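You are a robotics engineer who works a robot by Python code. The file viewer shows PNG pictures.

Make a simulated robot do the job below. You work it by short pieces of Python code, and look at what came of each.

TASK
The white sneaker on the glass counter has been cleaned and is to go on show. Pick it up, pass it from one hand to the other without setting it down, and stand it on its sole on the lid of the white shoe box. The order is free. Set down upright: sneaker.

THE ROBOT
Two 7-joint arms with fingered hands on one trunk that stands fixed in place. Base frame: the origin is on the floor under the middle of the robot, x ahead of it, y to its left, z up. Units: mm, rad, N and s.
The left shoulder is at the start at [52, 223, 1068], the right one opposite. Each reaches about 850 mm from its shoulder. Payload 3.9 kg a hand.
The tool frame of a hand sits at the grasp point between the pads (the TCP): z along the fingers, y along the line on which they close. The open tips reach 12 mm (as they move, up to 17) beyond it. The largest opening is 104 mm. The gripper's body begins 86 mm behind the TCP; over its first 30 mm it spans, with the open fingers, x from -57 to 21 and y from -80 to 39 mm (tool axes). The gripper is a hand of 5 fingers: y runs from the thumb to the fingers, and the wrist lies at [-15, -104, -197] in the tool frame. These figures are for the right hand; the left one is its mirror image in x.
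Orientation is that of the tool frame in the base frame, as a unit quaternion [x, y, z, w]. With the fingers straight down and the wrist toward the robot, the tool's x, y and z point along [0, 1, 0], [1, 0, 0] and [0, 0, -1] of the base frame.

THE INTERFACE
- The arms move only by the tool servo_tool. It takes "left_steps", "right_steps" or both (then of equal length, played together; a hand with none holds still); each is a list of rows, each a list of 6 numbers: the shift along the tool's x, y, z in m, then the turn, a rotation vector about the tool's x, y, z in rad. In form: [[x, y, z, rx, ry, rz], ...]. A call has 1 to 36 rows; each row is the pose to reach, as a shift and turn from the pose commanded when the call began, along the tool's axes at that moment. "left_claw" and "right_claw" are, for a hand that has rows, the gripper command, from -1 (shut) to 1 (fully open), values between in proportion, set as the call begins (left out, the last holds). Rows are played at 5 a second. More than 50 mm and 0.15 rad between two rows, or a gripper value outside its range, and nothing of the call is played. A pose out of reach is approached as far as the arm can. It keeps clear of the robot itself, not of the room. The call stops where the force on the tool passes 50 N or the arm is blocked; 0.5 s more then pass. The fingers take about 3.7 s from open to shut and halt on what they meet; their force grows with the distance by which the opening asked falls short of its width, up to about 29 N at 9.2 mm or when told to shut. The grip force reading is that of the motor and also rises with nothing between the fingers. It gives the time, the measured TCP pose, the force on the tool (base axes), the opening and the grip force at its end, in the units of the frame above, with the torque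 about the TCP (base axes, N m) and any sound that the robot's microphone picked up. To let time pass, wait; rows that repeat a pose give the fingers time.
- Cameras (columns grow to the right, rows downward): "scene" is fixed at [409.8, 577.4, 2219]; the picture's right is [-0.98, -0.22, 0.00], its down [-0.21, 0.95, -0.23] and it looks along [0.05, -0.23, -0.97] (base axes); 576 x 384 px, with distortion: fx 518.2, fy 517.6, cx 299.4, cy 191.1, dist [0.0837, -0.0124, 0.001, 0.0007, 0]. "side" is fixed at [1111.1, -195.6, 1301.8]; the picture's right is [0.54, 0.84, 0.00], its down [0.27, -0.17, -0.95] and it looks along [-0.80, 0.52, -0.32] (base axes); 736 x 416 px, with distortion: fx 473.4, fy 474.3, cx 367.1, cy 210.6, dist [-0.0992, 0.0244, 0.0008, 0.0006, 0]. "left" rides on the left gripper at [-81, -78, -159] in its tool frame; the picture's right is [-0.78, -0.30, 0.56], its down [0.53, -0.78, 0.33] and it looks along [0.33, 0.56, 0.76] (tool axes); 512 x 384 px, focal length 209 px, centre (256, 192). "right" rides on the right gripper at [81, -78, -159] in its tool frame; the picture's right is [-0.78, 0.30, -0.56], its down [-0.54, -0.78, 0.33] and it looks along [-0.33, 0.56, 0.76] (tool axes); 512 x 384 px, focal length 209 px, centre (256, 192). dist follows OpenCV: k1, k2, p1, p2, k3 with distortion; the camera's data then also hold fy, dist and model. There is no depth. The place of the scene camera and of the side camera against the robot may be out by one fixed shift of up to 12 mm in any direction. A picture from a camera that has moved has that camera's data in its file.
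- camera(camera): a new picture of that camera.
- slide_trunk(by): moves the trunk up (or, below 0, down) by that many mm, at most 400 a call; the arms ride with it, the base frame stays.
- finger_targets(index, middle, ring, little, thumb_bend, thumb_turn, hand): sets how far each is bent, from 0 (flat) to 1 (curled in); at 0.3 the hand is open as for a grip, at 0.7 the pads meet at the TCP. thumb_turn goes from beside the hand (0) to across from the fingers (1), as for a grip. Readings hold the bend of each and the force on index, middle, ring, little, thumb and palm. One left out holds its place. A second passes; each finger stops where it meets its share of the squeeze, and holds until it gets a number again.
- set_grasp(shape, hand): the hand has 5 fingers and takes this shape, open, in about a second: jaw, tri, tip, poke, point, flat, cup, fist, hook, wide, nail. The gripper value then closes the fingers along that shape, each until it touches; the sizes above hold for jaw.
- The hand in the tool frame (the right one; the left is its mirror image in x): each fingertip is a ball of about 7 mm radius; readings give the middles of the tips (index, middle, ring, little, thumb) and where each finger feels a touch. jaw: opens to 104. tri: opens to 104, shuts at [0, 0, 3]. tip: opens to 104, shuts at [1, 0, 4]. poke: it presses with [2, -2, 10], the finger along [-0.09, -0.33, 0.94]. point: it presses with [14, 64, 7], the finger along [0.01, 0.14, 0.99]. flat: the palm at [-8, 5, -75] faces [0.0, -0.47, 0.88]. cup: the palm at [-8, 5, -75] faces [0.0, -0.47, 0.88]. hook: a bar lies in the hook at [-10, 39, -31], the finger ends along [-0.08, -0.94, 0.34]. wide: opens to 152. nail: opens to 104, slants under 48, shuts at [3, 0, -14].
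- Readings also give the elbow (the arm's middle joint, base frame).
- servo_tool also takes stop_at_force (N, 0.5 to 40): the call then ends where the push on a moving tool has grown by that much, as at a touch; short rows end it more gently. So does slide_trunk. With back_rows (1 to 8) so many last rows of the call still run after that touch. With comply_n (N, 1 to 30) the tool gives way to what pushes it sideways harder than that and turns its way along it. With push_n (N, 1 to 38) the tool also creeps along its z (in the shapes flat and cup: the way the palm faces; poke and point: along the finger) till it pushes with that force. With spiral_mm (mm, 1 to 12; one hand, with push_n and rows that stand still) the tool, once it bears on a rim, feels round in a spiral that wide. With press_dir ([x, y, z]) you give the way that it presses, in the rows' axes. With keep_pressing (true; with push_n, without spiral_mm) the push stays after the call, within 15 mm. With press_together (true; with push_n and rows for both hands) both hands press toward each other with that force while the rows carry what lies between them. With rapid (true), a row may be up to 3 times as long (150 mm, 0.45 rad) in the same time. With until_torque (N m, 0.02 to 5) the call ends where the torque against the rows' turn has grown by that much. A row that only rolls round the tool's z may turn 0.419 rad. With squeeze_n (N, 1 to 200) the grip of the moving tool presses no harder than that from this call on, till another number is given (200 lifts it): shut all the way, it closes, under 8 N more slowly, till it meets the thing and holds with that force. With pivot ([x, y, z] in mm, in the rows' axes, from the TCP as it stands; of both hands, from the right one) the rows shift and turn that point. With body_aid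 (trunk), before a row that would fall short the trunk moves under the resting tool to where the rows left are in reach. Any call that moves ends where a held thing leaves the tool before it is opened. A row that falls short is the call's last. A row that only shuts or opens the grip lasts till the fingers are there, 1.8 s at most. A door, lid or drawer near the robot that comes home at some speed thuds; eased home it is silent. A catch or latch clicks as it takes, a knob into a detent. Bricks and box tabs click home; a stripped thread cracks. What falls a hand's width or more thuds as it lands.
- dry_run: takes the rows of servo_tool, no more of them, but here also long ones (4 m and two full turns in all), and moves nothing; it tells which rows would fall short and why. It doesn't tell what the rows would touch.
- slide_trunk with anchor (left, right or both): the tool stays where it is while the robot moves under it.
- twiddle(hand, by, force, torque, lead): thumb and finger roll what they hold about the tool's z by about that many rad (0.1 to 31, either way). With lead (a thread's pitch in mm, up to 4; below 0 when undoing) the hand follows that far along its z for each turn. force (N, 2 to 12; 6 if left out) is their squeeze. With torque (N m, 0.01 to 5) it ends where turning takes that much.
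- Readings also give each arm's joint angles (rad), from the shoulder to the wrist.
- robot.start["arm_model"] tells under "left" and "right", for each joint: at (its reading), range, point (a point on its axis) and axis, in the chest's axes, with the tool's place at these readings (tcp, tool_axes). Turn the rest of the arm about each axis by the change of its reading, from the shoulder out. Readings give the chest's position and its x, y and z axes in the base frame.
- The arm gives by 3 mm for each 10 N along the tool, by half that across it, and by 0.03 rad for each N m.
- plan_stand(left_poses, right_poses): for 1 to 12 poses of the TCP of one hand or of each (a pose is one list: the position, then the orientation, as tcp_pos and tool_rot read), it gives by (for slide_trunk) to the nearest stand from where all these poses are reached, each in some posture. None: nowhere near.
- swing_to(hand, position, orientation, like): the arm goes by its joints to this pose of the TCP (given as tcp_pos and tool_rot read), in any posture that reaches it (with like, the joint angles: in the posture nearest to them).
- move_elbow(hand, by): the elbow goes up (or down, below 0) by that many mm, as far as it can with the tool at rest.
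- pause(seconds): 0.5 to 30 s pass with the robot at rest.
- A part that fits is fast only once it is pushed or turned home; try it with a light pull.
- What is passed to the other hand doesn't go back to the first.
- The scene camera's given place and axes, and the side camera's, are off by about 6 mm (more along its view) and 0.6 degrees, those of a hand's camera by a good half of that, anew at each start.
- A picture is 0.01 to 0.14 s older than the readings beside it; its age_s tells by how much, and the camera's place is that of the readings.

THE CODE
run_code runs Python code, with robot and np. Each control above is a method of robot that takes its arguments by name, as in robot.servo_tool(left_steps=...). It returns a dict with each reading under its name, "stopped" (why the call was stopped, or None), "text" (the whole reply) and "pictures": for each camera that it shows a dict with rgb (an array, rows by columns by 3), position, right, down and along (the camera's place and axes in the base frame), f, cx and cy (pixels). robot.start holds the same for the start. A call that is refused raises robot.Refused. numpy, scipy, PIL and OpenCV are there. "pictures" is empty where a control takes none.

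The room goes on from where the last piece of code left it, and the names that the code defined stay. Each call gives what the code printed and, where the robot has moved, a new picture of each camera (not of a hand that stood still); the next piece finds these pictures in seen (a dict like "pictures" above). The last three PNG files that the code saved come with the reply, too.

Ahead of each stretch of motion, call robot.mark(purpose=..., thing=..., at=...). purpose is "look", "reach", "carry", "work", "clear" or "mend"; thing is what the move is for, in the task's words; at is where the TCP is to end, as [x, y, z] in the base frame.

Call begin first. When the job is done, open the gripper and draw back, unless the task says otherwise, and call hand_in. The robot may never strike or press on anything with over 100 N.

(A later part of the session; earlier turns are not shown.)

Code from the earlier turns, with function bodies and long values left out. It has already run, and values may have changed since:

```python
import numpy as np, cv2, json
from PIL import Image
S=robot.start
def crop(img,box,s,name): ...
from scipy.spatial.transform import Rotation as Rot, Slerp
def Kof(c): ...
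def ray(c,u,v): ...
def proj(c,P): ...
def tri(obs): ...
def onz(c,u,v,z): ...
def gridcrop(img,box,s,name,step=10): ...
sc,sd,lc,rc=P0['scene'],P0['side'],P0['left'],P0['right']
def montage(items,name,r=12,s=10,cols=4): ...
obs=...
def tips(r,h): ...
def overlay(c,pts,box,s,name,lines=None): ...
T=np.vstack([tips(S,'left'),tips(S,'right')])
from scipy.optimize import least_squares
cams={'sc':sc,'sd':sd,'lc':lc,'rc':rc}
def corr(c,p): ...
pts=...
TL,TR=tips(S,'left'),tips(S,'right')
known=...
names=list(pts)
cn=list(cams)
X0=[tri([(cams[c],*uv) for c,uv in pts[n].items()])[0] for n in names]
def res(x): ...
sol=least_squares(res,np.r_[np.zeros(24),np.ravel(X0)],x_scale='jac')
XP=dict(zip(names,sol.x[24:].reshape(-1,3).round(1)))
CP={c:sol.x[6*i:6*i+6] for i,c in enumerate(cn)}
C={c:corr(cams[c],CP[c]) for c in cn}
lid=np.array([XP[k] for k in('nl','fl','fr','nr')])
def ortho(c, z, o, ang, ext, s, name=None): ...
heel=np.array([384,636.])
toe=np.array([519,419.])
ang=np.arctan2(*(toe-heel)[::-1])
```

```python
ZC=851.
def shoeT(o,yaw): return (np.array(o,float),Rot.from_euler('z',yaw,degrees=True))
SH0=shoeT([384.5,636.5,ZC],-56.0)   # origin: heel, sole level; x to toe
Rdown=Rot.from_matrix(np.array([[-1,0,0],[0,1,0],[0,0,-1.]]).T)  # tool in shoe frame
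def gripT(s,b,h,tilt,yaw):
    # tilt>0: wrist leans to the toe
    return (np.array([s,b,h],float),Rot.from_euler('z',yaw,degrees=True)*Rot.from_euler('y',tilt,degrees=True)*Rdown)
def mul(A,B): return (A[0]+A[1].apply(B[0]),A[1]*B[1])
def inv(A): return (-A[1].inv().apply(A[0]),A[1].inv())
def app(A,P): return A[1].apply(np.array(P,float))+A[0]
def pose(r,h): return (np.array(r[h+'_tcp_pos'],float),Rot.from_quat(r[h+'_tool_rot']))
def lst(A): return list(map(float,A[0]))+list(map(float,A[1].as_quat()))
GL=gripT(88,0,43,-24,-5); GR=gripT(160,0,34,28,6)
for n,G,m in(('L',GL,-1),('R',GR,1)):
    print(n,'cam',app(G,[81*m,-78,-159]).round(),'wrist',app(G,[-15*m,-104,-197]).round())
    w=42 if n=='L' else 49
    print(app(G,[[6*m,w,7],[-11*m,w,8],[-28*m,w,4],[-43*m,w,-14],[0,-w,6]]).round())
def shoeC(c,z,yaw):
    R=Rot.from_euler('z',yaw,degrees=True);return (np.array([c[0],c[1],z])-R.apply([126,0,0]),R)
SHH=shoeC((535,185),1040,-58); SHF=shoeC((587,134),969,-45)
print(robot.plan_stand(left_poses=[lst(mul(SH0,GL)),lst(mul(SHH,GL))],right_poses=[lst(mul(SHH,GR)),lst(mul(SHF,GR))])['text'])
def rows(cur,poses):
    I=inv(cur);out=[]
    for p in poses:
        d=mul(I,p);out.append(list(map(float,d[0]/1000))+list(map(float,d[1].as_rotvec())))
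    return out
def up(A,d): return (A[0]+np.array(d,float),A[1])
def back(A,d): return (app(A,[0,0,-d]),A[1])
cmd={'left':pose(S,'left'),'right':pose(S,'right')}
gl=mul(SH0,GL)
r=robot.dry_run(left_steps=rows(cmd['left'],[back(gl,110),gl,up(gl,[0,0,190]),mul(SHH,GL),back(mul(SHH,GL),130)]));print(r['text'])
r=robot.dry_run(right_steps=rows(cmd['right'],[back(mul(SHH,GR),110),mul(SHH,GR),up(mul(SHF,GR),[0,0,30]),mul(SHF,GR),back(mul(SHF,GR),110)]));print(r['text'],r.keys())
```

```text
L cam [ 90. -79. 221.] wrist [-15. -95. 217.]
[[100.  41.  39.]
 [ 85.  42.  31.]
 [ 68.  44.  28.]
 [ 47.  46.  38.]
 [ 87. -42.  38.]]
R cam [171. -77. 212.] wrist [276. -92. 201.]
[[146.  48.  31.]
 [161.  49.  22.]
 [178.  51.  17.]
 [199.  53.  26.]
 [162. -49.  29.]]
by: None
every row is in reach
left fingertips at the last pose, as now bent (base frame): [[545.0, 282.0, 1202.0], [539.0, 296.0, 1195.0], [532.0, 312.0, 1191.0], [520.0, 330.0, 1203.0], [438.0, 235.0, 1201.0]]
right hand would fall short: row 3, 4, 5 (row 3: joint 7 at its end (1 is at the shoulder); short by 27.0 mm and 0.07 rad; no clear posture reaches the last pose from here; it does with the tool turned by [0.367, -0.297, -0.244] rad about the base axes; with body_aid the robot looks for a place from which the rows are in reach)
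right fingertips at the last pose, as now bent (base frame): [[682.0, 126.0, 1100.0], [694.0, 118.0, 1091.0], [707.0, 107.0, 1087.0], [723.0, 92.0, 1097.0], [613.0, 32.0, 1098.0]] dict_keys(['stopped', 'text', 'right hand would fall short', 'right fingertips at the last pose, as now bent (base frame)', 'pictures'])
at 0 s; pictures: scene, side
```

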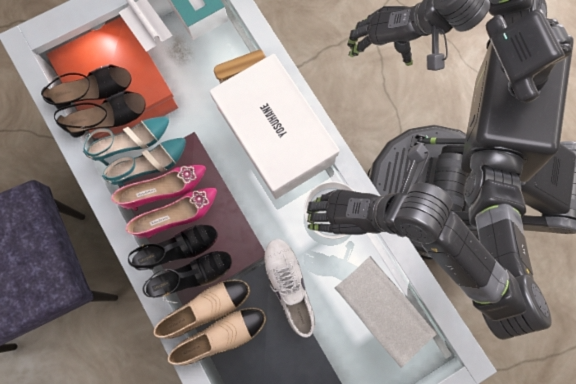

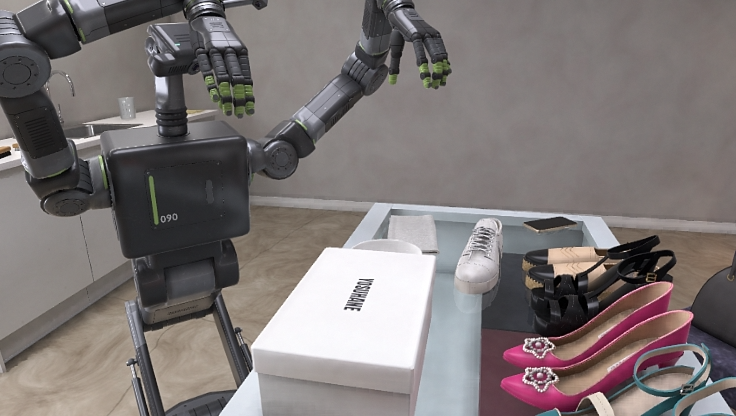

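```python
AM=S['arm_model']
def chestT(r): return (np.array(r['chest position'],float),Rot.from_matrix(np.array(r['chest axes']).T))
CH=chestT(S)
def fk(h,q,ch=None,full=False):
    ch=ch or CH;m=AM[h];T=(np.zeros(3),Rot.identity());ps=[]
    for i in range(7):
        p=np.array(m['point'][i]);R=Rot.from_rotvec(np.array(m['axis'][i])*(q[i]-m['at'][i]))
        ps.append(app(mul(ch,T),p))
        T=mul(T,(p-R.apply(p),R))
    T=mul(ch,mul(T,(np.array(m['tcp']),Rot.from_matrix(np.array(m['tool_axes']).T))))
    return (T,np.array(ps)) if full else T
print(lst(fk('right',S['right_joint angles'])))
def ik(h,T,q0,w=3.):
    rg=np.array(AM[h]['range']);q0=np.clip(q0,rg[:,0]+.051,rg[:,1]-.051)
    def f(q):
        A=fk(h,q);return np.r_[A[0]-T[0],300*(A[1]*T[1].inv()).as_rotvec(),w*(q-q0)]
    s=least_squares(f,q0,bounds=(rg[:,0]+.05,rg[:,1]-.05),max_nfev=30);return s.x,np.linalg.norm(s.fun[:6])
def interp(A,B,t): return (A[0]+(B[0]-A[0])*t,A[1]*Rot.from_rotvec((A[1].inv()*B[1]).as_rotvec()*t))
def follow(h,q,A,Bs,n=5):
    q=np.array(q)
    for B in Bs:
        for t in np.linspace(0,1,n+1)[1:]: q,e=ik(h,interp(A,B,t),q)
        A=B;print('  ',h,B[0].round(),q.round(2),round(e,1),'elbow',fk(h,q,full=True)[1][3].round())
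for tilt,yh,yf,cf in((28,-65,-58,(580,134)),(22,-65,-55,(580,134)),(22,-65,-48,(578,136)),(18,-60,-48,(578,136))):
    G=gripT(160,0,36,tilt,5);H=shoeC((510,170),1040,yh);F=shoeC(cf,969,yf)
    ps=[back(mul(H,G),110),mul(H,G),up(mul(F,G),[0,0,30]),mul(F,G),up(mul(F,G),[0,-15,90])]
    print(tilt,yh,yf,robot.dry_run(right_steps=rows(cmd['right'],ps))['text'].split('\n')[0])
    follow('right',S['right_joint angles'],cmd['right'],ps,3)
```

```text
[367.7377074876113, 39.08919108137531, 1228.3858488281892, 0.707162095037066, 0.7070509270308966, 0.0005307029542474875, -0.0006901318076981243]
28 -65 -58 every row is in reach
   right [ 550.   94. 1173.] [ 2.07  0.17 -1.22  1.08 -1.37  1.3  -2.49] 0.0 elbow [ 356. -260. 1189.]
   right [ 524.  139. 1076.] [ 1.94  0.19 -1.32  1.35 -1.52  1.11 -2.27] 0.0 elbow [ 369. -266. 1144.]
   right [ 598.  105. 1035.] [ 1.82  0.14 -1.26  1.   -1.4   1.15 -2.77] 0.0 elbow [ 378. -249. 1107.]
   right [ 598.  105. 1005.] [ 1.77  0.16 -1.28  1.05 -1.43  1.1  -2.76] 0.0 elbow [ 379. -255. 1091.]
   right [ 598.   90. 1095.] [ 1.92  0.12 -1.22  0.9  -1.35  1.25 -2.8 ] 0.0 elbow [ 372. -243. 1141.]
22 -65 -55 every row is in reach
   right [ 545.  103. 1178.] [ 2.13  0.12 -1.26  1.05 -1.4   1.34 -2.49] 0.0 elbow [ 350. -243. 1206.]
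   right [ 524.  139. 1076.] [ 1.99  0.16 -1.36  1.34 -1.55  1.16 -2.28] 0.0 elbow [ 367. -255. 1159.]
   right [ 600.  106. 1035.] [ 1.85  0.1  -1.29  0.97 -1.42  1.18 -2.84] 0.0 elbow [ 377. -237. 1119.]
   right [ 600.  106. 1005.] [ 1.8   0.12 -1.31  1.02 -1.45  1.13 -2.83] 0.0 elbow [ 379. -244. 1102.]
   right [ 600.   91. 1095.] [ 1.95  0.08 -1.25  0.86 -1.37  1.29 -2.88] 0.0 elbow [ 370. -230. 1152.]
22 -65 -48 right hand would fall short: row 4, 5 (row 4: joint 7 at its end (1 is at the shoulder); short by 15.0 mm and 0.017 rad; another posture of the arm reaches the last pose; with body_aid the robot looks for a place from which the rows are in reach)
   right [ 545.  103. 1178.] [ 2.13  0.12 -1.26  1.05 -1.4   1.34 -2.49] 0.0 elbow [ 350. -243. 1206.]
   right [ 524.  139. 1076.] [ 1.99  0.16 -1.36  1.34 -1.55  1.16 -2.28] 0.0 elbow [ 367. -255. 1159.]
   right [ 601.  111. 1035.] [ 1.76  0.04 -1.07  0.92 -1.57  1.31 -2.95] 11.0 elbow [ 380. -218. 1093.]
   right [ 601.  111. 1005.] [ 1.71  0.06 -1.1   0.96 -1.57  1.26 -2.95] 10.0 elbow [ 381. -225. 1076.]
   right [ 601.   96. 1095.] [ 1.85  0.03 -0.99  0.86 -1.57  1.41 -2.95] 15.6 elbow [ 376. -215. 1123.]
18 -60 -48 right hand would fall short: row 5 (row 5: joint 7 at its end (1 is at the shoulder); short by 69.0 mm and 0.017 rad; another posture of the arm reaches the last pose; with body_aid the robot looks for a place from which the rows are in reach)
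   right [ 546.  113. 1181.] [ 2.15  0.05 -1.25  0.94 -1.39  1.38 -2.64] 0.1 elbow [ 348. -220. 1212.]
   right [ 527.  141. 1076.] [ 1.99  0.12 -1.35  1.27 -1.52  1.19 -2.43] 0.0 elbow [ 367. -243. 1162.]
   right [ 601.  111. 1035.] [ 1.8   0.04 -1.13  0.94 -1.57  1.29 -2.95] 9.2 elbow [ 379. -219. 1103.]
   right [ 601.  111. 1005.] [ 1.75  0.06 -1.17  0.98 -1.57  1.24 -2.95] 7.6 elbow [ 380. -225. 1087.]
   right [ 601.   96. 1095.] [ 1.88  0.03 -1.05  0.88 -1.57  1.39 -2.95] 15.0 elbow [ 375. -216. 1131.]
at 0 s; pictures: scene, side
```

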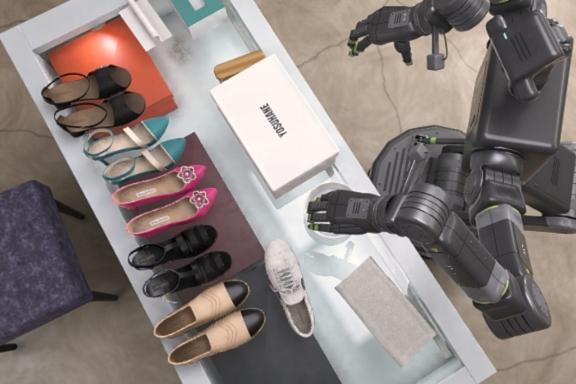

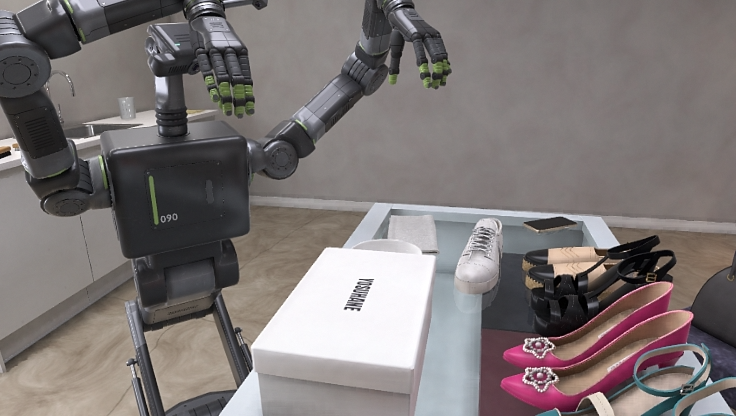

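```python
for sl,tl,sr,tr in((92,26,160,26),(95,24,156,24),(95,20,156,20),(100,30,135,30)):
    GL=gripT(sl,0,46,-tl,-5); GR=gripT(sr,0,36,tr,5)
    H=shoeC((515,180),1035,-64);gl=mul(SH0,GL);hl=mul(H,GL);hr=mul(H,GR)
    Lp=[back(gl,110),gl,up(gl,[0,0,185]),hl,hl,hl,back(hl,120)]
    Rp=[cmd['right']]*3+[back(hr,120),back(hr,60),hr,hr]
    print(sl,tl,sr,tr,'camgap',np.linalg.norm(app(GL,[-81,-78,-159])-app(GR,[81,-78,-159])).round())
    print([l for l in robot.dry_run(left_steps=rows(cmd['left'],Lp),right_steps=rows(cmd['right'],Rp))['text'].split('\n') if 'fingertips' not in l])
GL=gripT(92,0,46,-26,-5); GR=gripT(160,0,36,26,5);gl=mul(SH0,GL);hl=mul(H,GL)
follow('left',S['left_joint angles'],cmd['left'],[back(gl,110),gl,up(gl,[0,0,185]),hl,back(hl,120)],4)
```

```text
92 26 160 26 camgap 76.0
['every row is in reach']
95 24 156 24 camgap 57.0
['every row is in reach']
95 20 156 20 camgap 33.0
['every row is in reach']
100 30 135 30 camgap 68.0
['every row is in reach']
   left [413. 602. 996.] [ 0.25  1.19  0.78  1.54  1.28 -1.63  0.37] 0.0 elbow [ 78. 532. 961.]
   left [436. 560. 897.] [ 0.15  0.97  0.71  1.7   1.15 -1.49  0.4 ] 0.0 elbow [ 68. 500. 893.]
   left [ 436.  560. 1082.] [ 0.35  1.48  0.54  1.53  1.51 -1.54  0.58] 0.0 elbow [  73.  550. 1053.]
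   left [ 500.  211. 1081.] [-0.2   2.26  0.68  2.03  1.69 -0.89  1.52] 0.0 elbow [ 141.  468. 1268.]
   left [ 481.  260. 1189.] [-0.07  2.21  0.78  1.79  1.95 -1.16  1.2 ] 0.0 elbow [ 110.  478. 1267.]
at 0 s; pictures: scene, side
```

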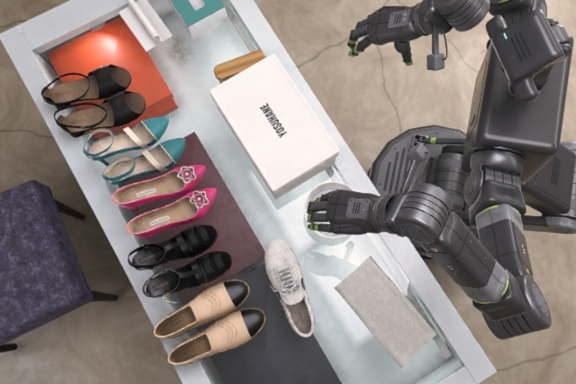

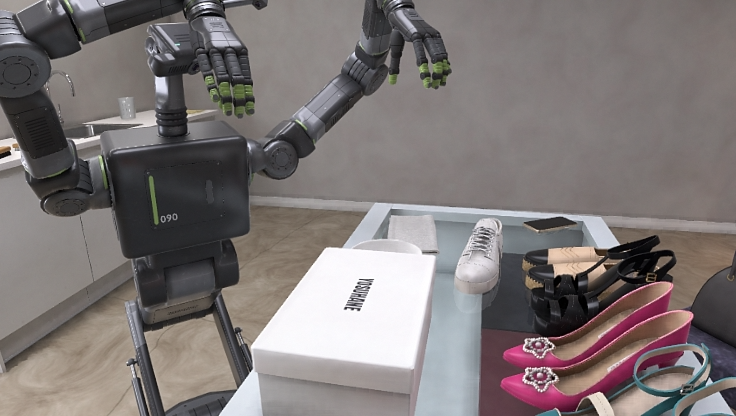

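```python
from math import comb
def bez(P,t):
    n=len(P)-1;return sum(comb(n,i)*(1-t)**(n-i)*t**i*np.array(P[i],float) for i in range(n+1))
def ease(u): return u*u*(3-2*u)
def path(A,B,via=(),n=10,rot=(0,1)):
    P=[A[0]]+list(via)+[B[0]];ts=np.linspace(0,1,201);X=np.array([bez(P,t) for t in ts])
    L=np.r_[0,np.cumsum(np.linalg.norm(np.diff(X,axis=0),axis=1))]+ts*1e-6;out=[]
    for i in range(1,n+1):
        u=i/n;t=np.interp(ease(u)*L[-1],L,ts)
        out.append((bez(P,t),interp(A,B,ease(np.clip((u-rot[0])/(rot[1]-rot[0]),0,1)))[1]))
    return out
def steps(A,ps):
    q=[A]+ps;return round(max(np.linalg.norm(b[0]-a[0]) for a,b in zip(q,q[1:])),1),round(max((a[1].inv()*b[1]).magnitude() for a,b in zip(q,q[1:])),3)
def show(r,hs=('left','right')):
    print('stopped',r['stopped'],'clock',r.get('clock'),'chest',r.get('chest position'))
    for l in r['text'].split('\n'):
        if l.startswith(tuple(hs)) or not l.startswith(('left','right','chest','clock','trunk')): print(' ',l)
def go(left=None,right=None,**kw):
    global last
    a={}
    for h,ps in(('left',left),('right',right)):
        if ps: a[h+'_steps']=rows(cmd[h],ps);print(h,'max step',steps(cmd[h],ps))
    r=robot.servo_tool(**a,**kw);last=r
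    for h,ps in(('left',left),('right',right)):
        if ps:
            m=pose(r,h);print(h,'err',(m[0]-ps[-1][0]).round(1),round((m[1].inv()*ps[-1][1]).magnitude(),4))
            cmd[h]=ps[-1] if (not r['stopped'] and np.linalg.norm(m[0]-ps[-1][0])<4) else m
    show(r,[h for h,ps in(('left',left),('right',right)) if ps]);return r
pre=back(gl,100)
ps=path(cmd['left'],pre,[back(gl,190)[0]],n=13,rot=(0,.9))
print(robot.dry_run(left_steps=rows(cmd['left'],ps))['text'].split('\n')[0])
robot.mark(purpose='reach',thing='white sneaker',at=[float(x) for x in gl[0]])
r=go(left=ps,left_claw=0.9)
```

```text
every row is in reach
left max step (np.float64(41.0), 0.086)
left err [ 0.9 -1.5  0.8] 0.0059
stopped None clock 3.7 chest [12.5, 2.9, 1073.3]
  left_tcp_pos: [415.6, 597.1, 987.7]
  left_tool_rot: [0.495, 0.839, -0.115, 0.191]
  left_wrist_force: [-0.5, -0.3, 0.3]
  left_torque: [0.05, -0.02, 0.02]
  left_grip_width: 98.9
  left_finger_force: 0.1
  left_shape: jaw
  left_bend: [0.33, 0.32, 0.32, 0.33, 0.32, 0.97]
  left_finger forces: [0.1, 0.0, 0.0, 0.1, 0.1, 0.1]
  left_fingertips: [[-5.9, 55.6, 4.1], [10.9, 57.3, 3.6], [27.9, 56.5, 0.3], [42.6, 54.8, -17.7], [0.4, -57.4, 1.5]]
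  left_joint angles: [0.403, 1.1, 0.731, 1.571, 1.171, -1.731, 0.353]
  left_elbow: [101.8, 525.0, 938.5]
  left joints allow a turn about the tool's z of: [1.396, -1.222]
at 4 s; pictures: scene, left, side
```

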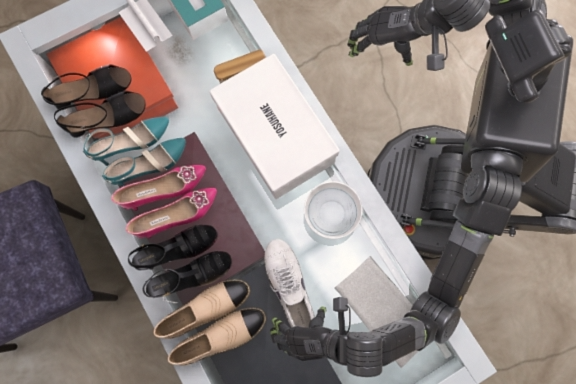

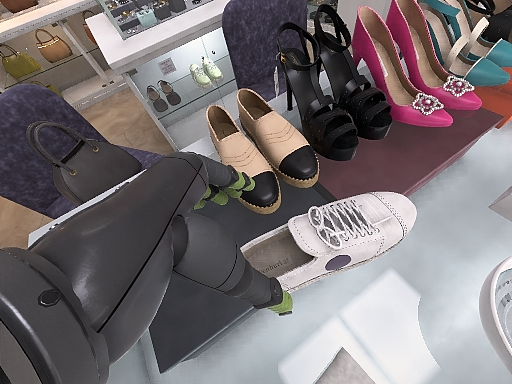

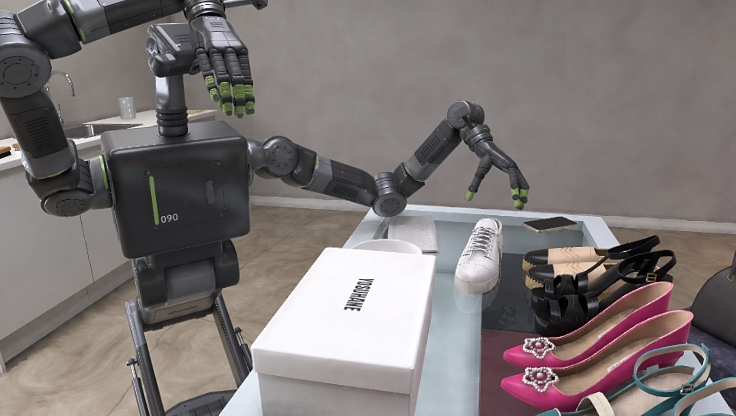

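```python
def handcam(p,h):
    # carry the start correction over in the camera's own frame
    k='lc' if h=='left' else 'rc';c0=cams[k]
    M0=np.array([c0['right'],c0['down'],c0['along']]);M=np.array([p['right'],p['down'],p['along']])
    return corr(p,np.r_[M.T@M0@CP[k][:3],M.T@M0@CP[k][3:]])
def cur():
    d={'sc':corr(seen['scene'],CP['sc']),'sd':corr(seen['side'],CP['sd'])}
    if 'left' in seen: d['lc']=handcam(seen['left'],'left');d['lraw']=seen['left']
    if 'right' in seen: d['rc']=handcam(seen['right'],'right');d['rraw']=seen['right']
    return d
C1=cur();R1=last
ss=np.array([-3,0,8,20,40,60,80,100,120,140,165,190,210,230,245,252,255.]);hw=np.array([0,10,19,27,32.5,34,34.5,36,38.5,41.5,43,41,36,28,18,9,0.])
def outline(h): return np.vstack([np.c_[ss,hw,ss*0+h],np.c_[ss,-hw,ss*0+h][::-1]])
def lines(T): return [app(T,outline(0)),app(T,outline(24))]
a=overlay(C1['lraw'],tips(last,'left'),(215,160,435,320),5,'a.png',lines(SH0))
b=overlay(C1['lc'],tips(last,'left'),(215,160,435,320),5,'b.png',lines(SH0))
gridcrop(seen['left']['rgb'],(215,160,435,320),6,'c.png');
```

```text
at 4 s; pictures: a.png, b.png, c.png
```

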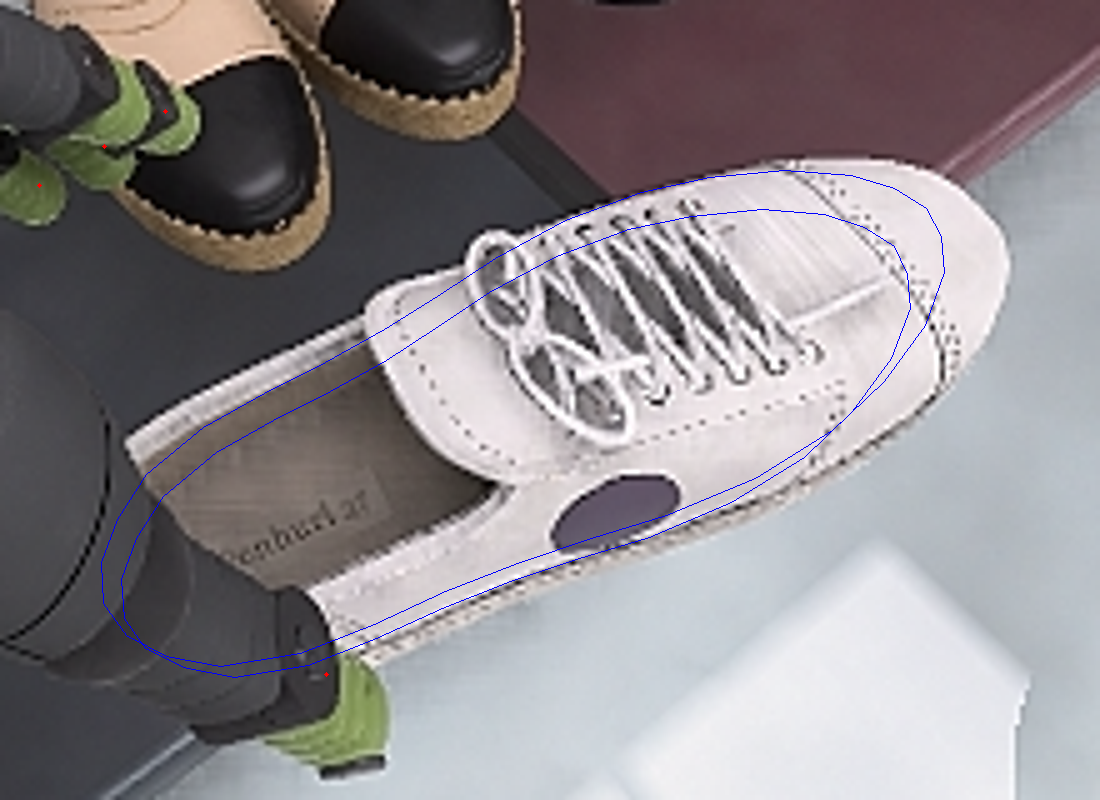

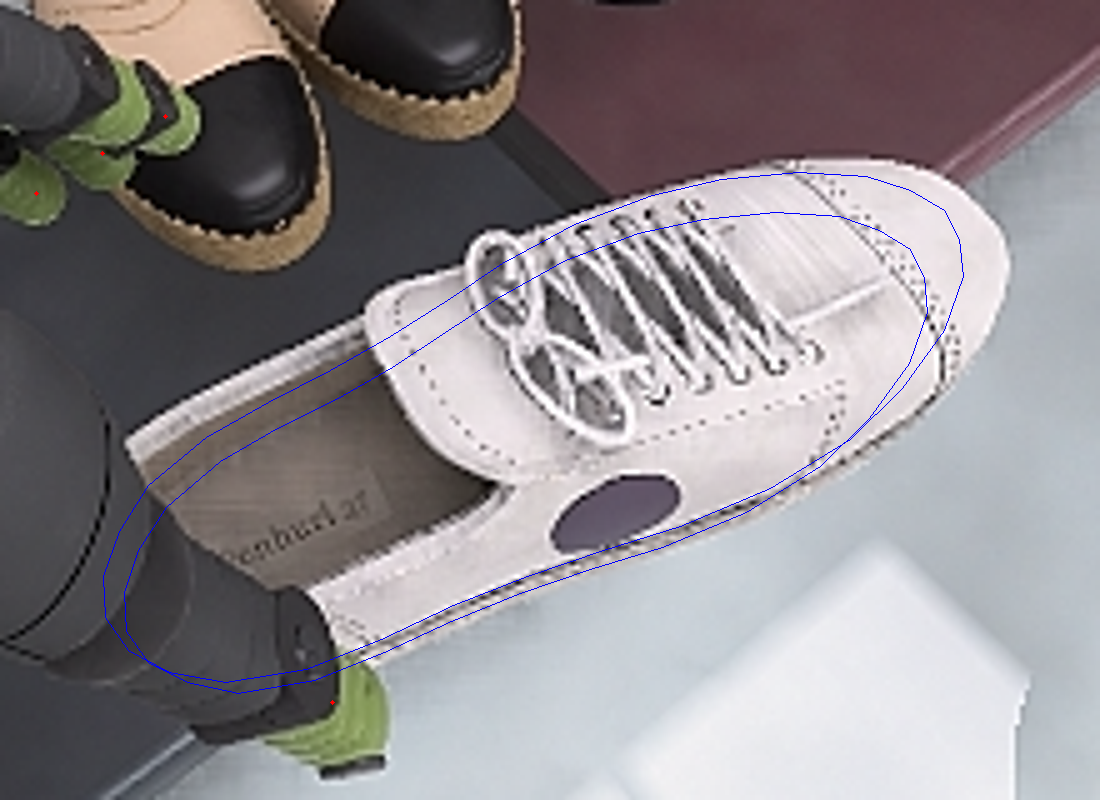

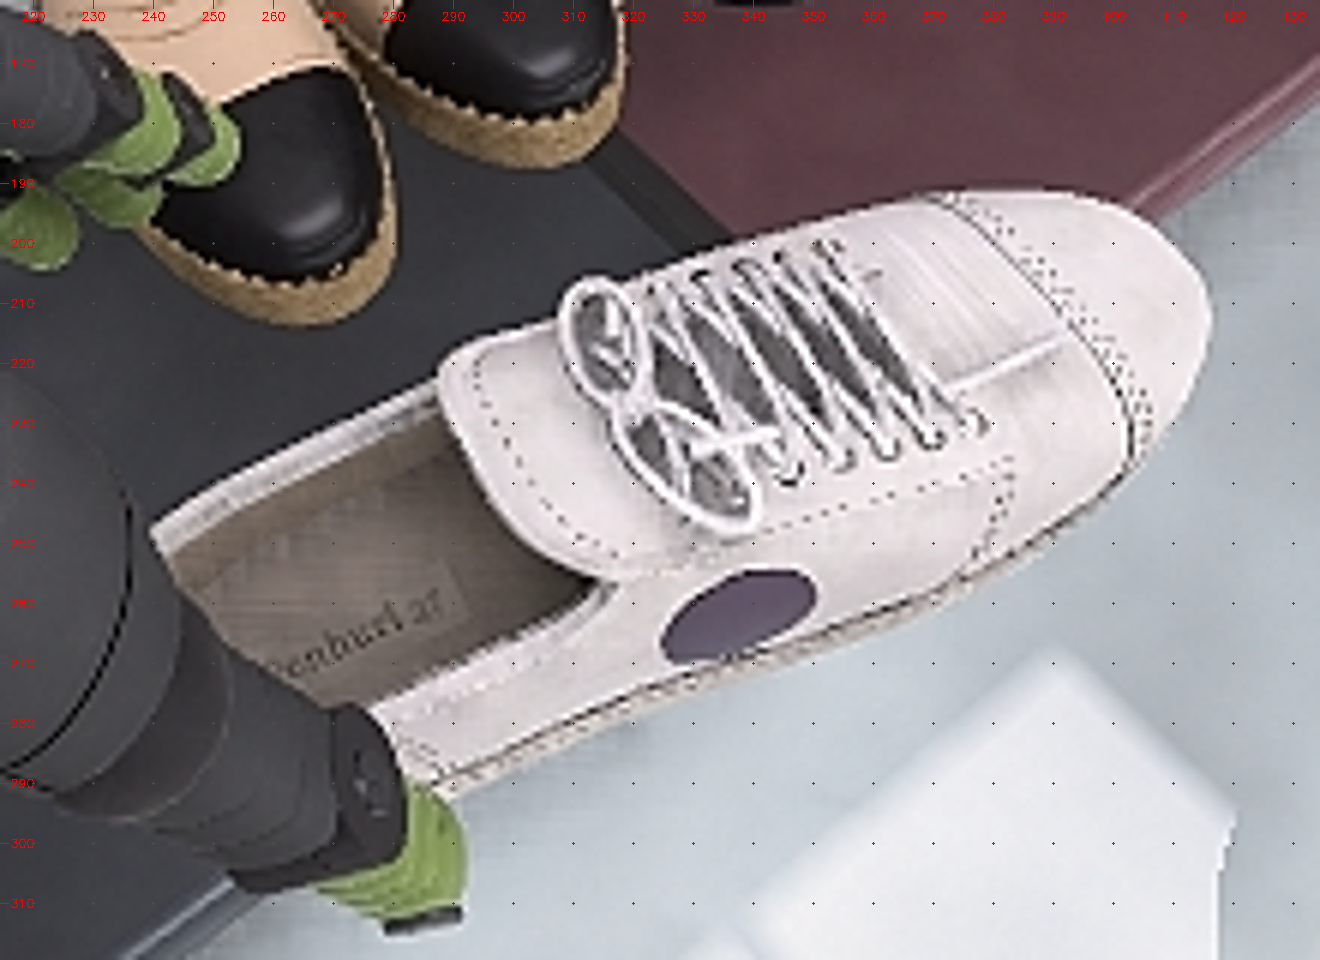

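```python
def insh(o,T=None):
    X,e=tri(o);return app(inv(T or SH0),X).round(1),e
print('patch',insh([(C['sc'],302.3,283.5),(C['lc'],288.8,264.3),(C1['lc'],337.7,262.3)]))
print('knot',insh([(C['lc'],269,257),(C1['lc'],318,228),(C['sc'],289.3,290)]))
print('tongue/collar',insh([(C['lc'],276,270),(C1['lc'],314,256.5),(C['sc'],303.7,297)]))
print('tongue top',insh([(C['lc'],262.5,270.5),(C1['lc'],294,238),(C['sc'],294,303.5)]))
print('eyelet front near',insh([(C['lc'],294.5,241.5),(C1['lc'],376.5,229.5),(C['sd'],469.3,250.3)]))
print('toe tip',insh([(C1['lc'],413,204),(C['sc'],276,238.3)]))
for uv in((262,213.5),(273,211),(280,200),(248,209)):
    print('espadrille',app(inv(SH0),onz(C1['lc'],*uv,855)).round())
for uv in((290,271),(277,277),(270,230),(245,243)):
    print('collar',[app(inv(SH0),onz(C1['lc'],*uv,z)).round() for z in (910,920,930)])
# elbow prediction
def ik_el(h,T,q0,z):
    def f(q):
        A,P=fk(h,q,full=True);return np.r_[A[0]-T[0],300*(A[1]*T[1].inv()).as_rotvec(),P[3][2]-z]
    return least_squares(f,q0).x
for dz in(70,100,130):
    q=ik_el('left',pre,np.array(last['left_joint angles']),938+dz);print(dz,q.round(2))
    follow('left',q,pre,[gl,up(gl,[0,0,185]),hl,back(hl,120)],4)
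```

```text
patch (array([120.3, -34.6,  50.6]), [[0.5, -0.1], [0.1, -0.2], [-0.8, -1.0]])
knot (array([114. ,   1.4,  87.8]), [[0.8, 0.1], [-0.4, -2.9], [0.7, 0.6]])
tongue/collar (array([ 92.6, -23.8,  75.6]), [[-0.3, 1.0], [-2.0, 0.9], [-0.9, -1.7]])
tongue top (array([81.1,  0.2, 93. ]), [[0.3, -1.4], [-2.6, -0.8], [1.3, -0.2]])
eyelet front near (array([177.3, -22.6,  59.8]), [[-0.3, -0.4], [-2.0, -0.8], [-1.4, -0.0]])
toe tip (array([253.1, -11.9,  37.2]), [[0.2, 0.1], [-0.1, 0.0]])
espadrille [70. 87.  4.]
espadrille [88. 83.  4.]
espadrille [108.  96.   4.]
espadrille [ 53. 106.   4.]
collar [array([ 66., -23.,  59.]), array([ 65., -25.,  69.]), array([ 65., -27.,  79.])]
collar [array([ 50., -23.,  59.]), array([ 50., -25.,  69.]), array([ 50., -27.,  79.])]
collar [array([66., 32., 59.]), array([66., 28., 69.]), array([65., 24., 79.])]
collar [array([31., 31., 59.]), array([31., 26., 69.]), array([32., 22., 79.])]
70 [-0.39  1.32  1.1   1.56  1.52 -1.36  0.42]
   left [436. 560. 897.] [-0.45  1.24  0.89  1.7   1.44 -1.11  0.51] 0.0 elbow [ 11. 537. 984.]
   left [ 436.  560. 1082.] [-0.31  1.52  1.12  1.53  1.57 -1.47  0.58] 0.0 elbow [  61.  551. 1067.]
   left [ 500.  211. 1081.] [-0.52  2.11  1.1   2.03  1.55 -1.14  1.54] 0.0 elbow [ 173.  495. 1208.]
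   left [ 481.  260. 1189.] [-0.37  2.1   1.2   1.79  1.78 -1.36  1.26] 0.0 elbow [ 147.  497. 1223.]
100 [-0.85  1.35  1.43  1.56  1.64 -1.24  0.42]
   left [436. 560. 897.] [-0.94  1.32  1.21  1.7   1.58 -0.93  0.52] 0.0 elbow [  -0.  545. 1032.]
   left [ 436.  560. 1082.] [-0.75  1.53  1.54  1.53  1.59 -1.45  0.58] 0.0 elbow [  58.  551. 1072.]
   left [ 500.  211. 1081.] [-0.83  2.07  1.49  2.03  1.46 -1.31  1.53] 0.0 elbow [ 197.  502. 1164.]
   left [ 481.  260. 1189.] [-0.67  2.07  1.6   1.79  1.66 -1.52  1.29] 0.0 elbow [ 179.  501. 1189.]
130 [-1.34  1.35  1.79  1.56  1.75 -1.13  0.4 ]
   left [436. 560. 897.] [-1.1   1.33  1.33  1.7   1.62 -0.89  0.52] 0.0 elbow [  -2.  546. 1045.]
   left [ 436.  560. 1082.] [-0.89  1.53  1.68  1.53  1.6  -1.45  0.58] 0.0 elbow [  56.  551. 1073.]
   left [ 500.  211. 1081.] [-0.94  2.07  1.63  2.03  1.43 -1.37  1.52] 0.0 elbow [ 206.  502. 1149.]
   left [ 481.  260. 1189.] [-0.77  2.08  1.73  1.79  1.62 -1.57  1.29] 0.0 elbow [ 190.  500. 1178.]
at 4 s; pictures: none, as the robot has not moved
```

```python
robot.mark(purpose='reach',thing='white sneaker',at=[float(x) for x in gl[0]])
r=robot.move_elbow(hand='left',by=68);show(r,['left'])
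m=pose(r,'left');print((m[0]-cmd['left'][0]).round(1))
if r['left_elbow'][2]>990 and not r['stopped'] and np.linalg.norm(m[0]-cmd['left'][0])<5:
    cmd['left']=m
    GL=gripT(93,0,45,-26,-5);gl=mul(SH0,GL)
    r=go(left=path(cmd['left'],gl,n=8))
```

```text
stopped None clock 5.5 chest [12.5, 3.0, 1073.1]
  left_tcp_pos: [415.5, 597.1, 988.2]
  left_tool_rot: [0.495, 0.839, -0.115, 0.191]
  left_wrist_force: [0.1, 0.2, -0.4]
  left_torque: [-0.02, 0.0, 0.0]
  left_grip_width: 98.9
  left_finger_force: 0.0
  left_shape: jaw
  left_bend: [0.33, 0.32, 0.32, 0.33, 0.32, 0.97]
  left_finger forces: [0.1, 0.0, 0.0, 0.0, 0.0, 0.0]
  left_fingertips: [[-5.9, 55.6, 4.1], [10.9, 57.3, 3.6], [27.9, 56.5, 0.3], [42.6, 54.8, -17.7], [0.4, -57.4, 1.5]]
  left_joint angles: [-0.351, 1.321, 1.082, 1.571, 1.508, -1.384, 0.433]
  left_elbow: [29.7, 544.2, 1005.9]
[ 0.8 -1.5  1.3]
left max step (np.float64(18.7), 0.001)
left err [-0.9 -1.1 -0.1] 0.0065
stopped None clock 7.4 chest [12.3, 2.9, 1073.1]
  left_tcp_pos: [435.6, 558.3, 895.9]
  left_tool_rot: [0.495, 0.838, -0.116, 0.196]
  left_wrist_force: [0.7, -0.8, 0.1]
  left_torque: [0.0, -0.01, 0.02]
  left_grip_width: 98.9
  left_finger_force: 0.0
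  left_shape: jaw
  left_bend: [0.33, 0.32, 0.32, 0.33, 0.32, 0.97]
  left_finger forces: [0.1, 0.0, 0.1, 0.1, 0.0, 0.1]
  left_fingertips: [[-5.9, 55.6, 4.1], [10.9, 57.3, 3.6], [27.9, 56.5, 0.3], [42.6, 54.8, -17.7], [0.4, -57.4, 1.5]]
  left_joint angles: [-0.38, 1.218, 0.86, 1.709, 1.424, -1.138, 0.513]
  left_elbow: [11.2, 535.8, 975.3]
  left joints allow a turn about the tool's z of: [1.92, -2.793]
at 7 s; pictures: scene, left, side
```

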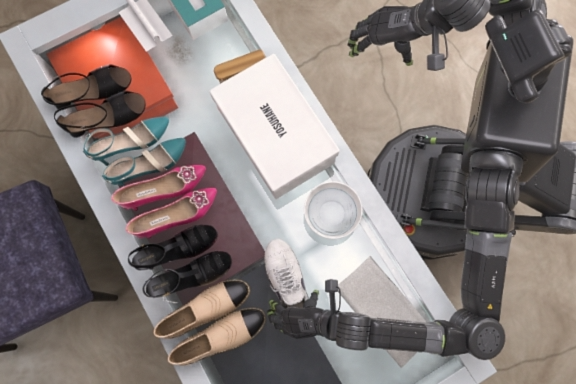

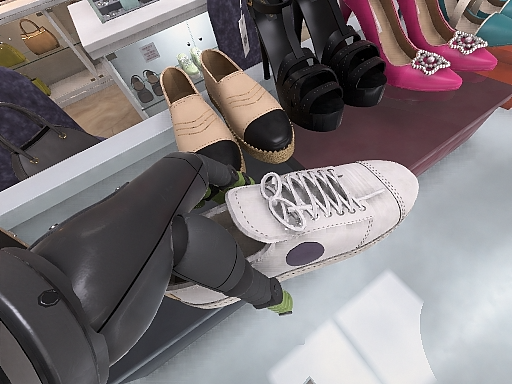

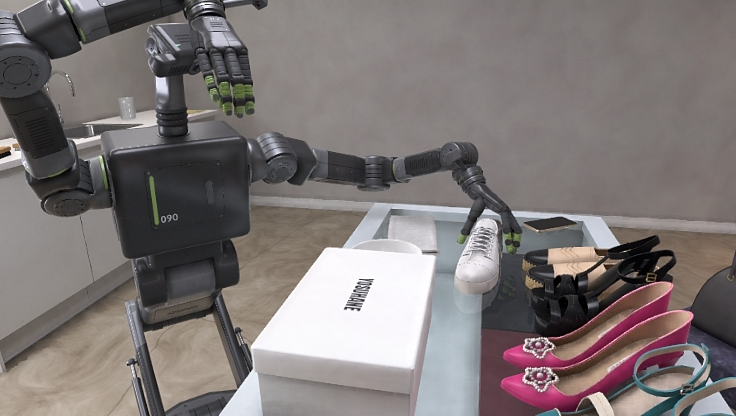

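```python
C2=cur();R2=last
r=go(left=[cmd['left']],left_claw=-1)
```

```text
left max step (np.float64(0.0), 0.0)
left err [0.9 0.3 1.6] 0.0142
stopped None clock 10.2 chest [12.1, 2.7, 1073.2]
  left_tcp_pos: [437.4, 559.7, 897.6]
  left_tool_rot: [0.499, 0.836, -0.115, 0.198]
  left_wrist_force: [-2.4, 1.3, 2.8]
  left_mean force: [-0.48, -0.19, 0.34]
  left_torque: [0.1, -0.07, -0.18]
  left_grip_width: 59.1
  left_finger_force: 29.1
  left_shape: jaw
  left_bend: [0.42, 0.45, 0.46, 0.47, 0.57, 1.0]
  left_finger forces: [7.1, 13.8, 3.8, 0.1, 26.1, 0.1]
  left_fingertips: [[-5.6, 41.3, 6.0], [11.4, 40.4, 3.6], [28.2, 39.1, -0.3], [43.6, 39.4, -12.4], [0.2, -32.1, 3.5]]
  left_touch: [[-6.1, 37.3, 7.6], [10.3, 36.4, 4.8], [27.6, 33.2, 0.6], -, [-0.4, -27.6, 3.3]]
  left_joint angles: [-0.379, 1.218, 0.862, 1.709, 1.426, -1.136, 0.504]
  left_elbow: [11.2, 535.8, 975.3]
  left joints allow a turn about the tool's z of: [1.92, -2.793]
at 10 s; pictures: scene, left, side
```

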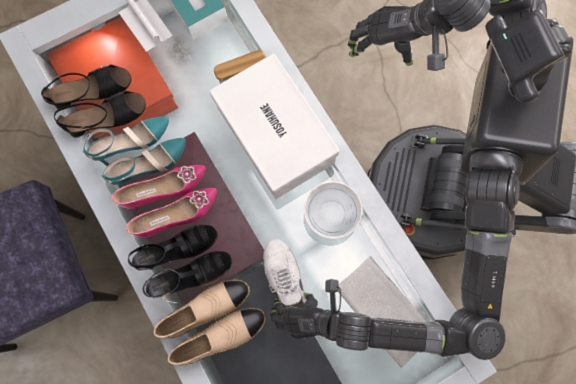

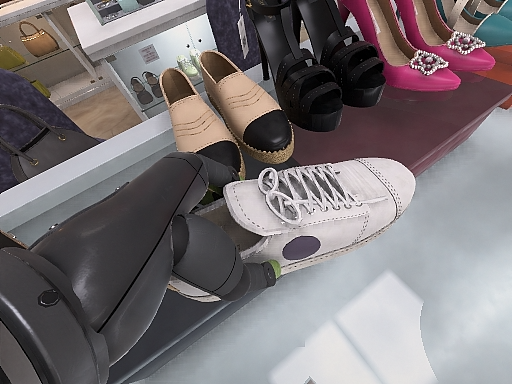

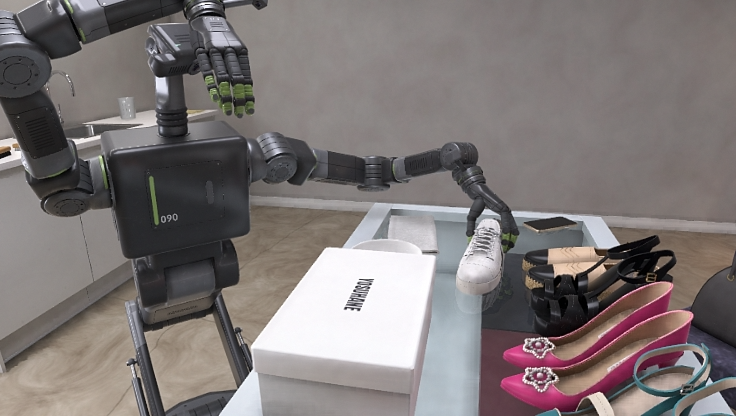

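```python
C3=cur();R3=last
robot.mark(purpose='carry',thing='white sneaker',at=[float(x) for x in hl[0]])
r=go(left=path(cmd['left'],up(cmd['left'],[0,-8,70]),n=6))
```

```text
left max step (np.float64(17.0), 0.0)
left err [1.5 0.1 1.2] 0.0053
stopped None clock 11.8 chest [11.9, 3.1, 1073.6]
  left_tcp_pos: [438.0, 551.5, 967.2]
  left_tool_rot: [0.495, 0.838, -0.114, 0.196]
  left_wrist_force: [0.1, -0.1, -4.0]
  left_torque: [0.1, 0.05, -0.04]
  left_grip_width: 58.8
  left_finger_force: 29.1
  left_shape: jaw
  left_bend: [0.43, 0.45, 0.46, 0.47, 0.55, 1.0]
  left_finger forces: [7.1, 14.1, 4.3, 0.0, 25.3, 0.0]
  left_fingertips: [[-5.6, 41.6, 6.3], [11.4, 40.4, 3.6], [26.5, 38.8, 0.3], [43.6, 39.4, -12.4], [-1.2, -31.9, 2.7]]
  left_touch: [[-6.1, 35.6, 6.9], [10.6, 36.2, 5.1], [26.9, 34.7, 1.6], -, [-0.1, -28.0, 3.5]]
  left_joint angles: [-0.349, 1.311, 0.969, 1.712, 1.464, -1.281, 0.581]
  left_elbow: [28.1, 545.1, 1003.1]
  left joints allow a turn about the tool's z of: [1.396, -2.618]
at 12 s; pictures: scene, left, side
```

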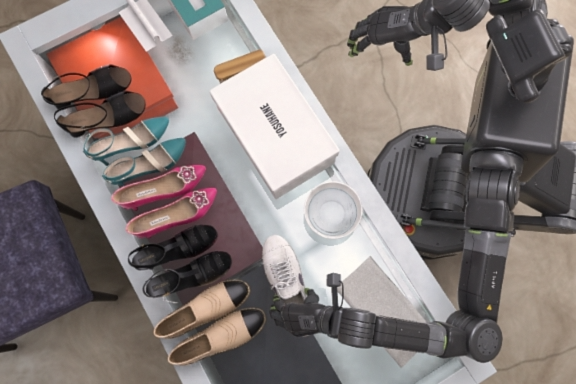

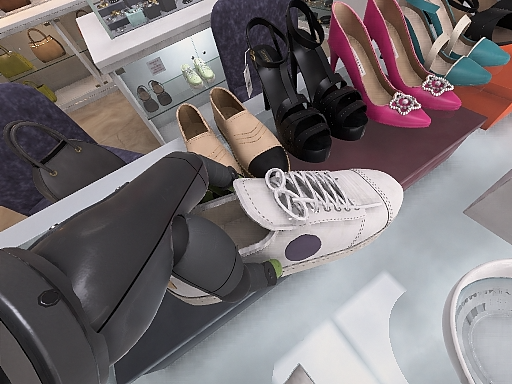

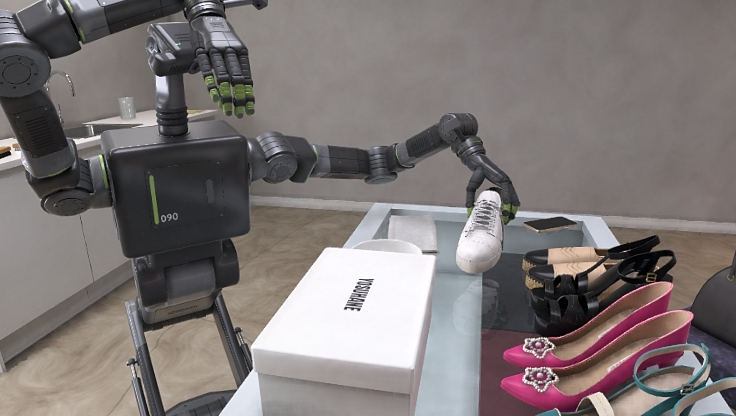

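```python
C4=cur();R4=last
r=robot.camera(camera='left');print(r['text'][:200]);pn=r['pictures']['left']
def gray(c): return cv2.cvtColor(c['rgb'],cv2.COLOR_RGB2GRAY)
box=(215,150,425,290)
ims=[gridcrop(c['rgb'],box,6,'t.png') for c in(C2['lc'],C4['lc'],pn)]
Image.fromarray(ims[0]).save('a.png');Image.fromarray(ims[1]).save('b.png');Image.fromarray(ims[2]).save('c.png')
```

```text
taken
at 12 s; pictures: a.png, b.png, c.png
```

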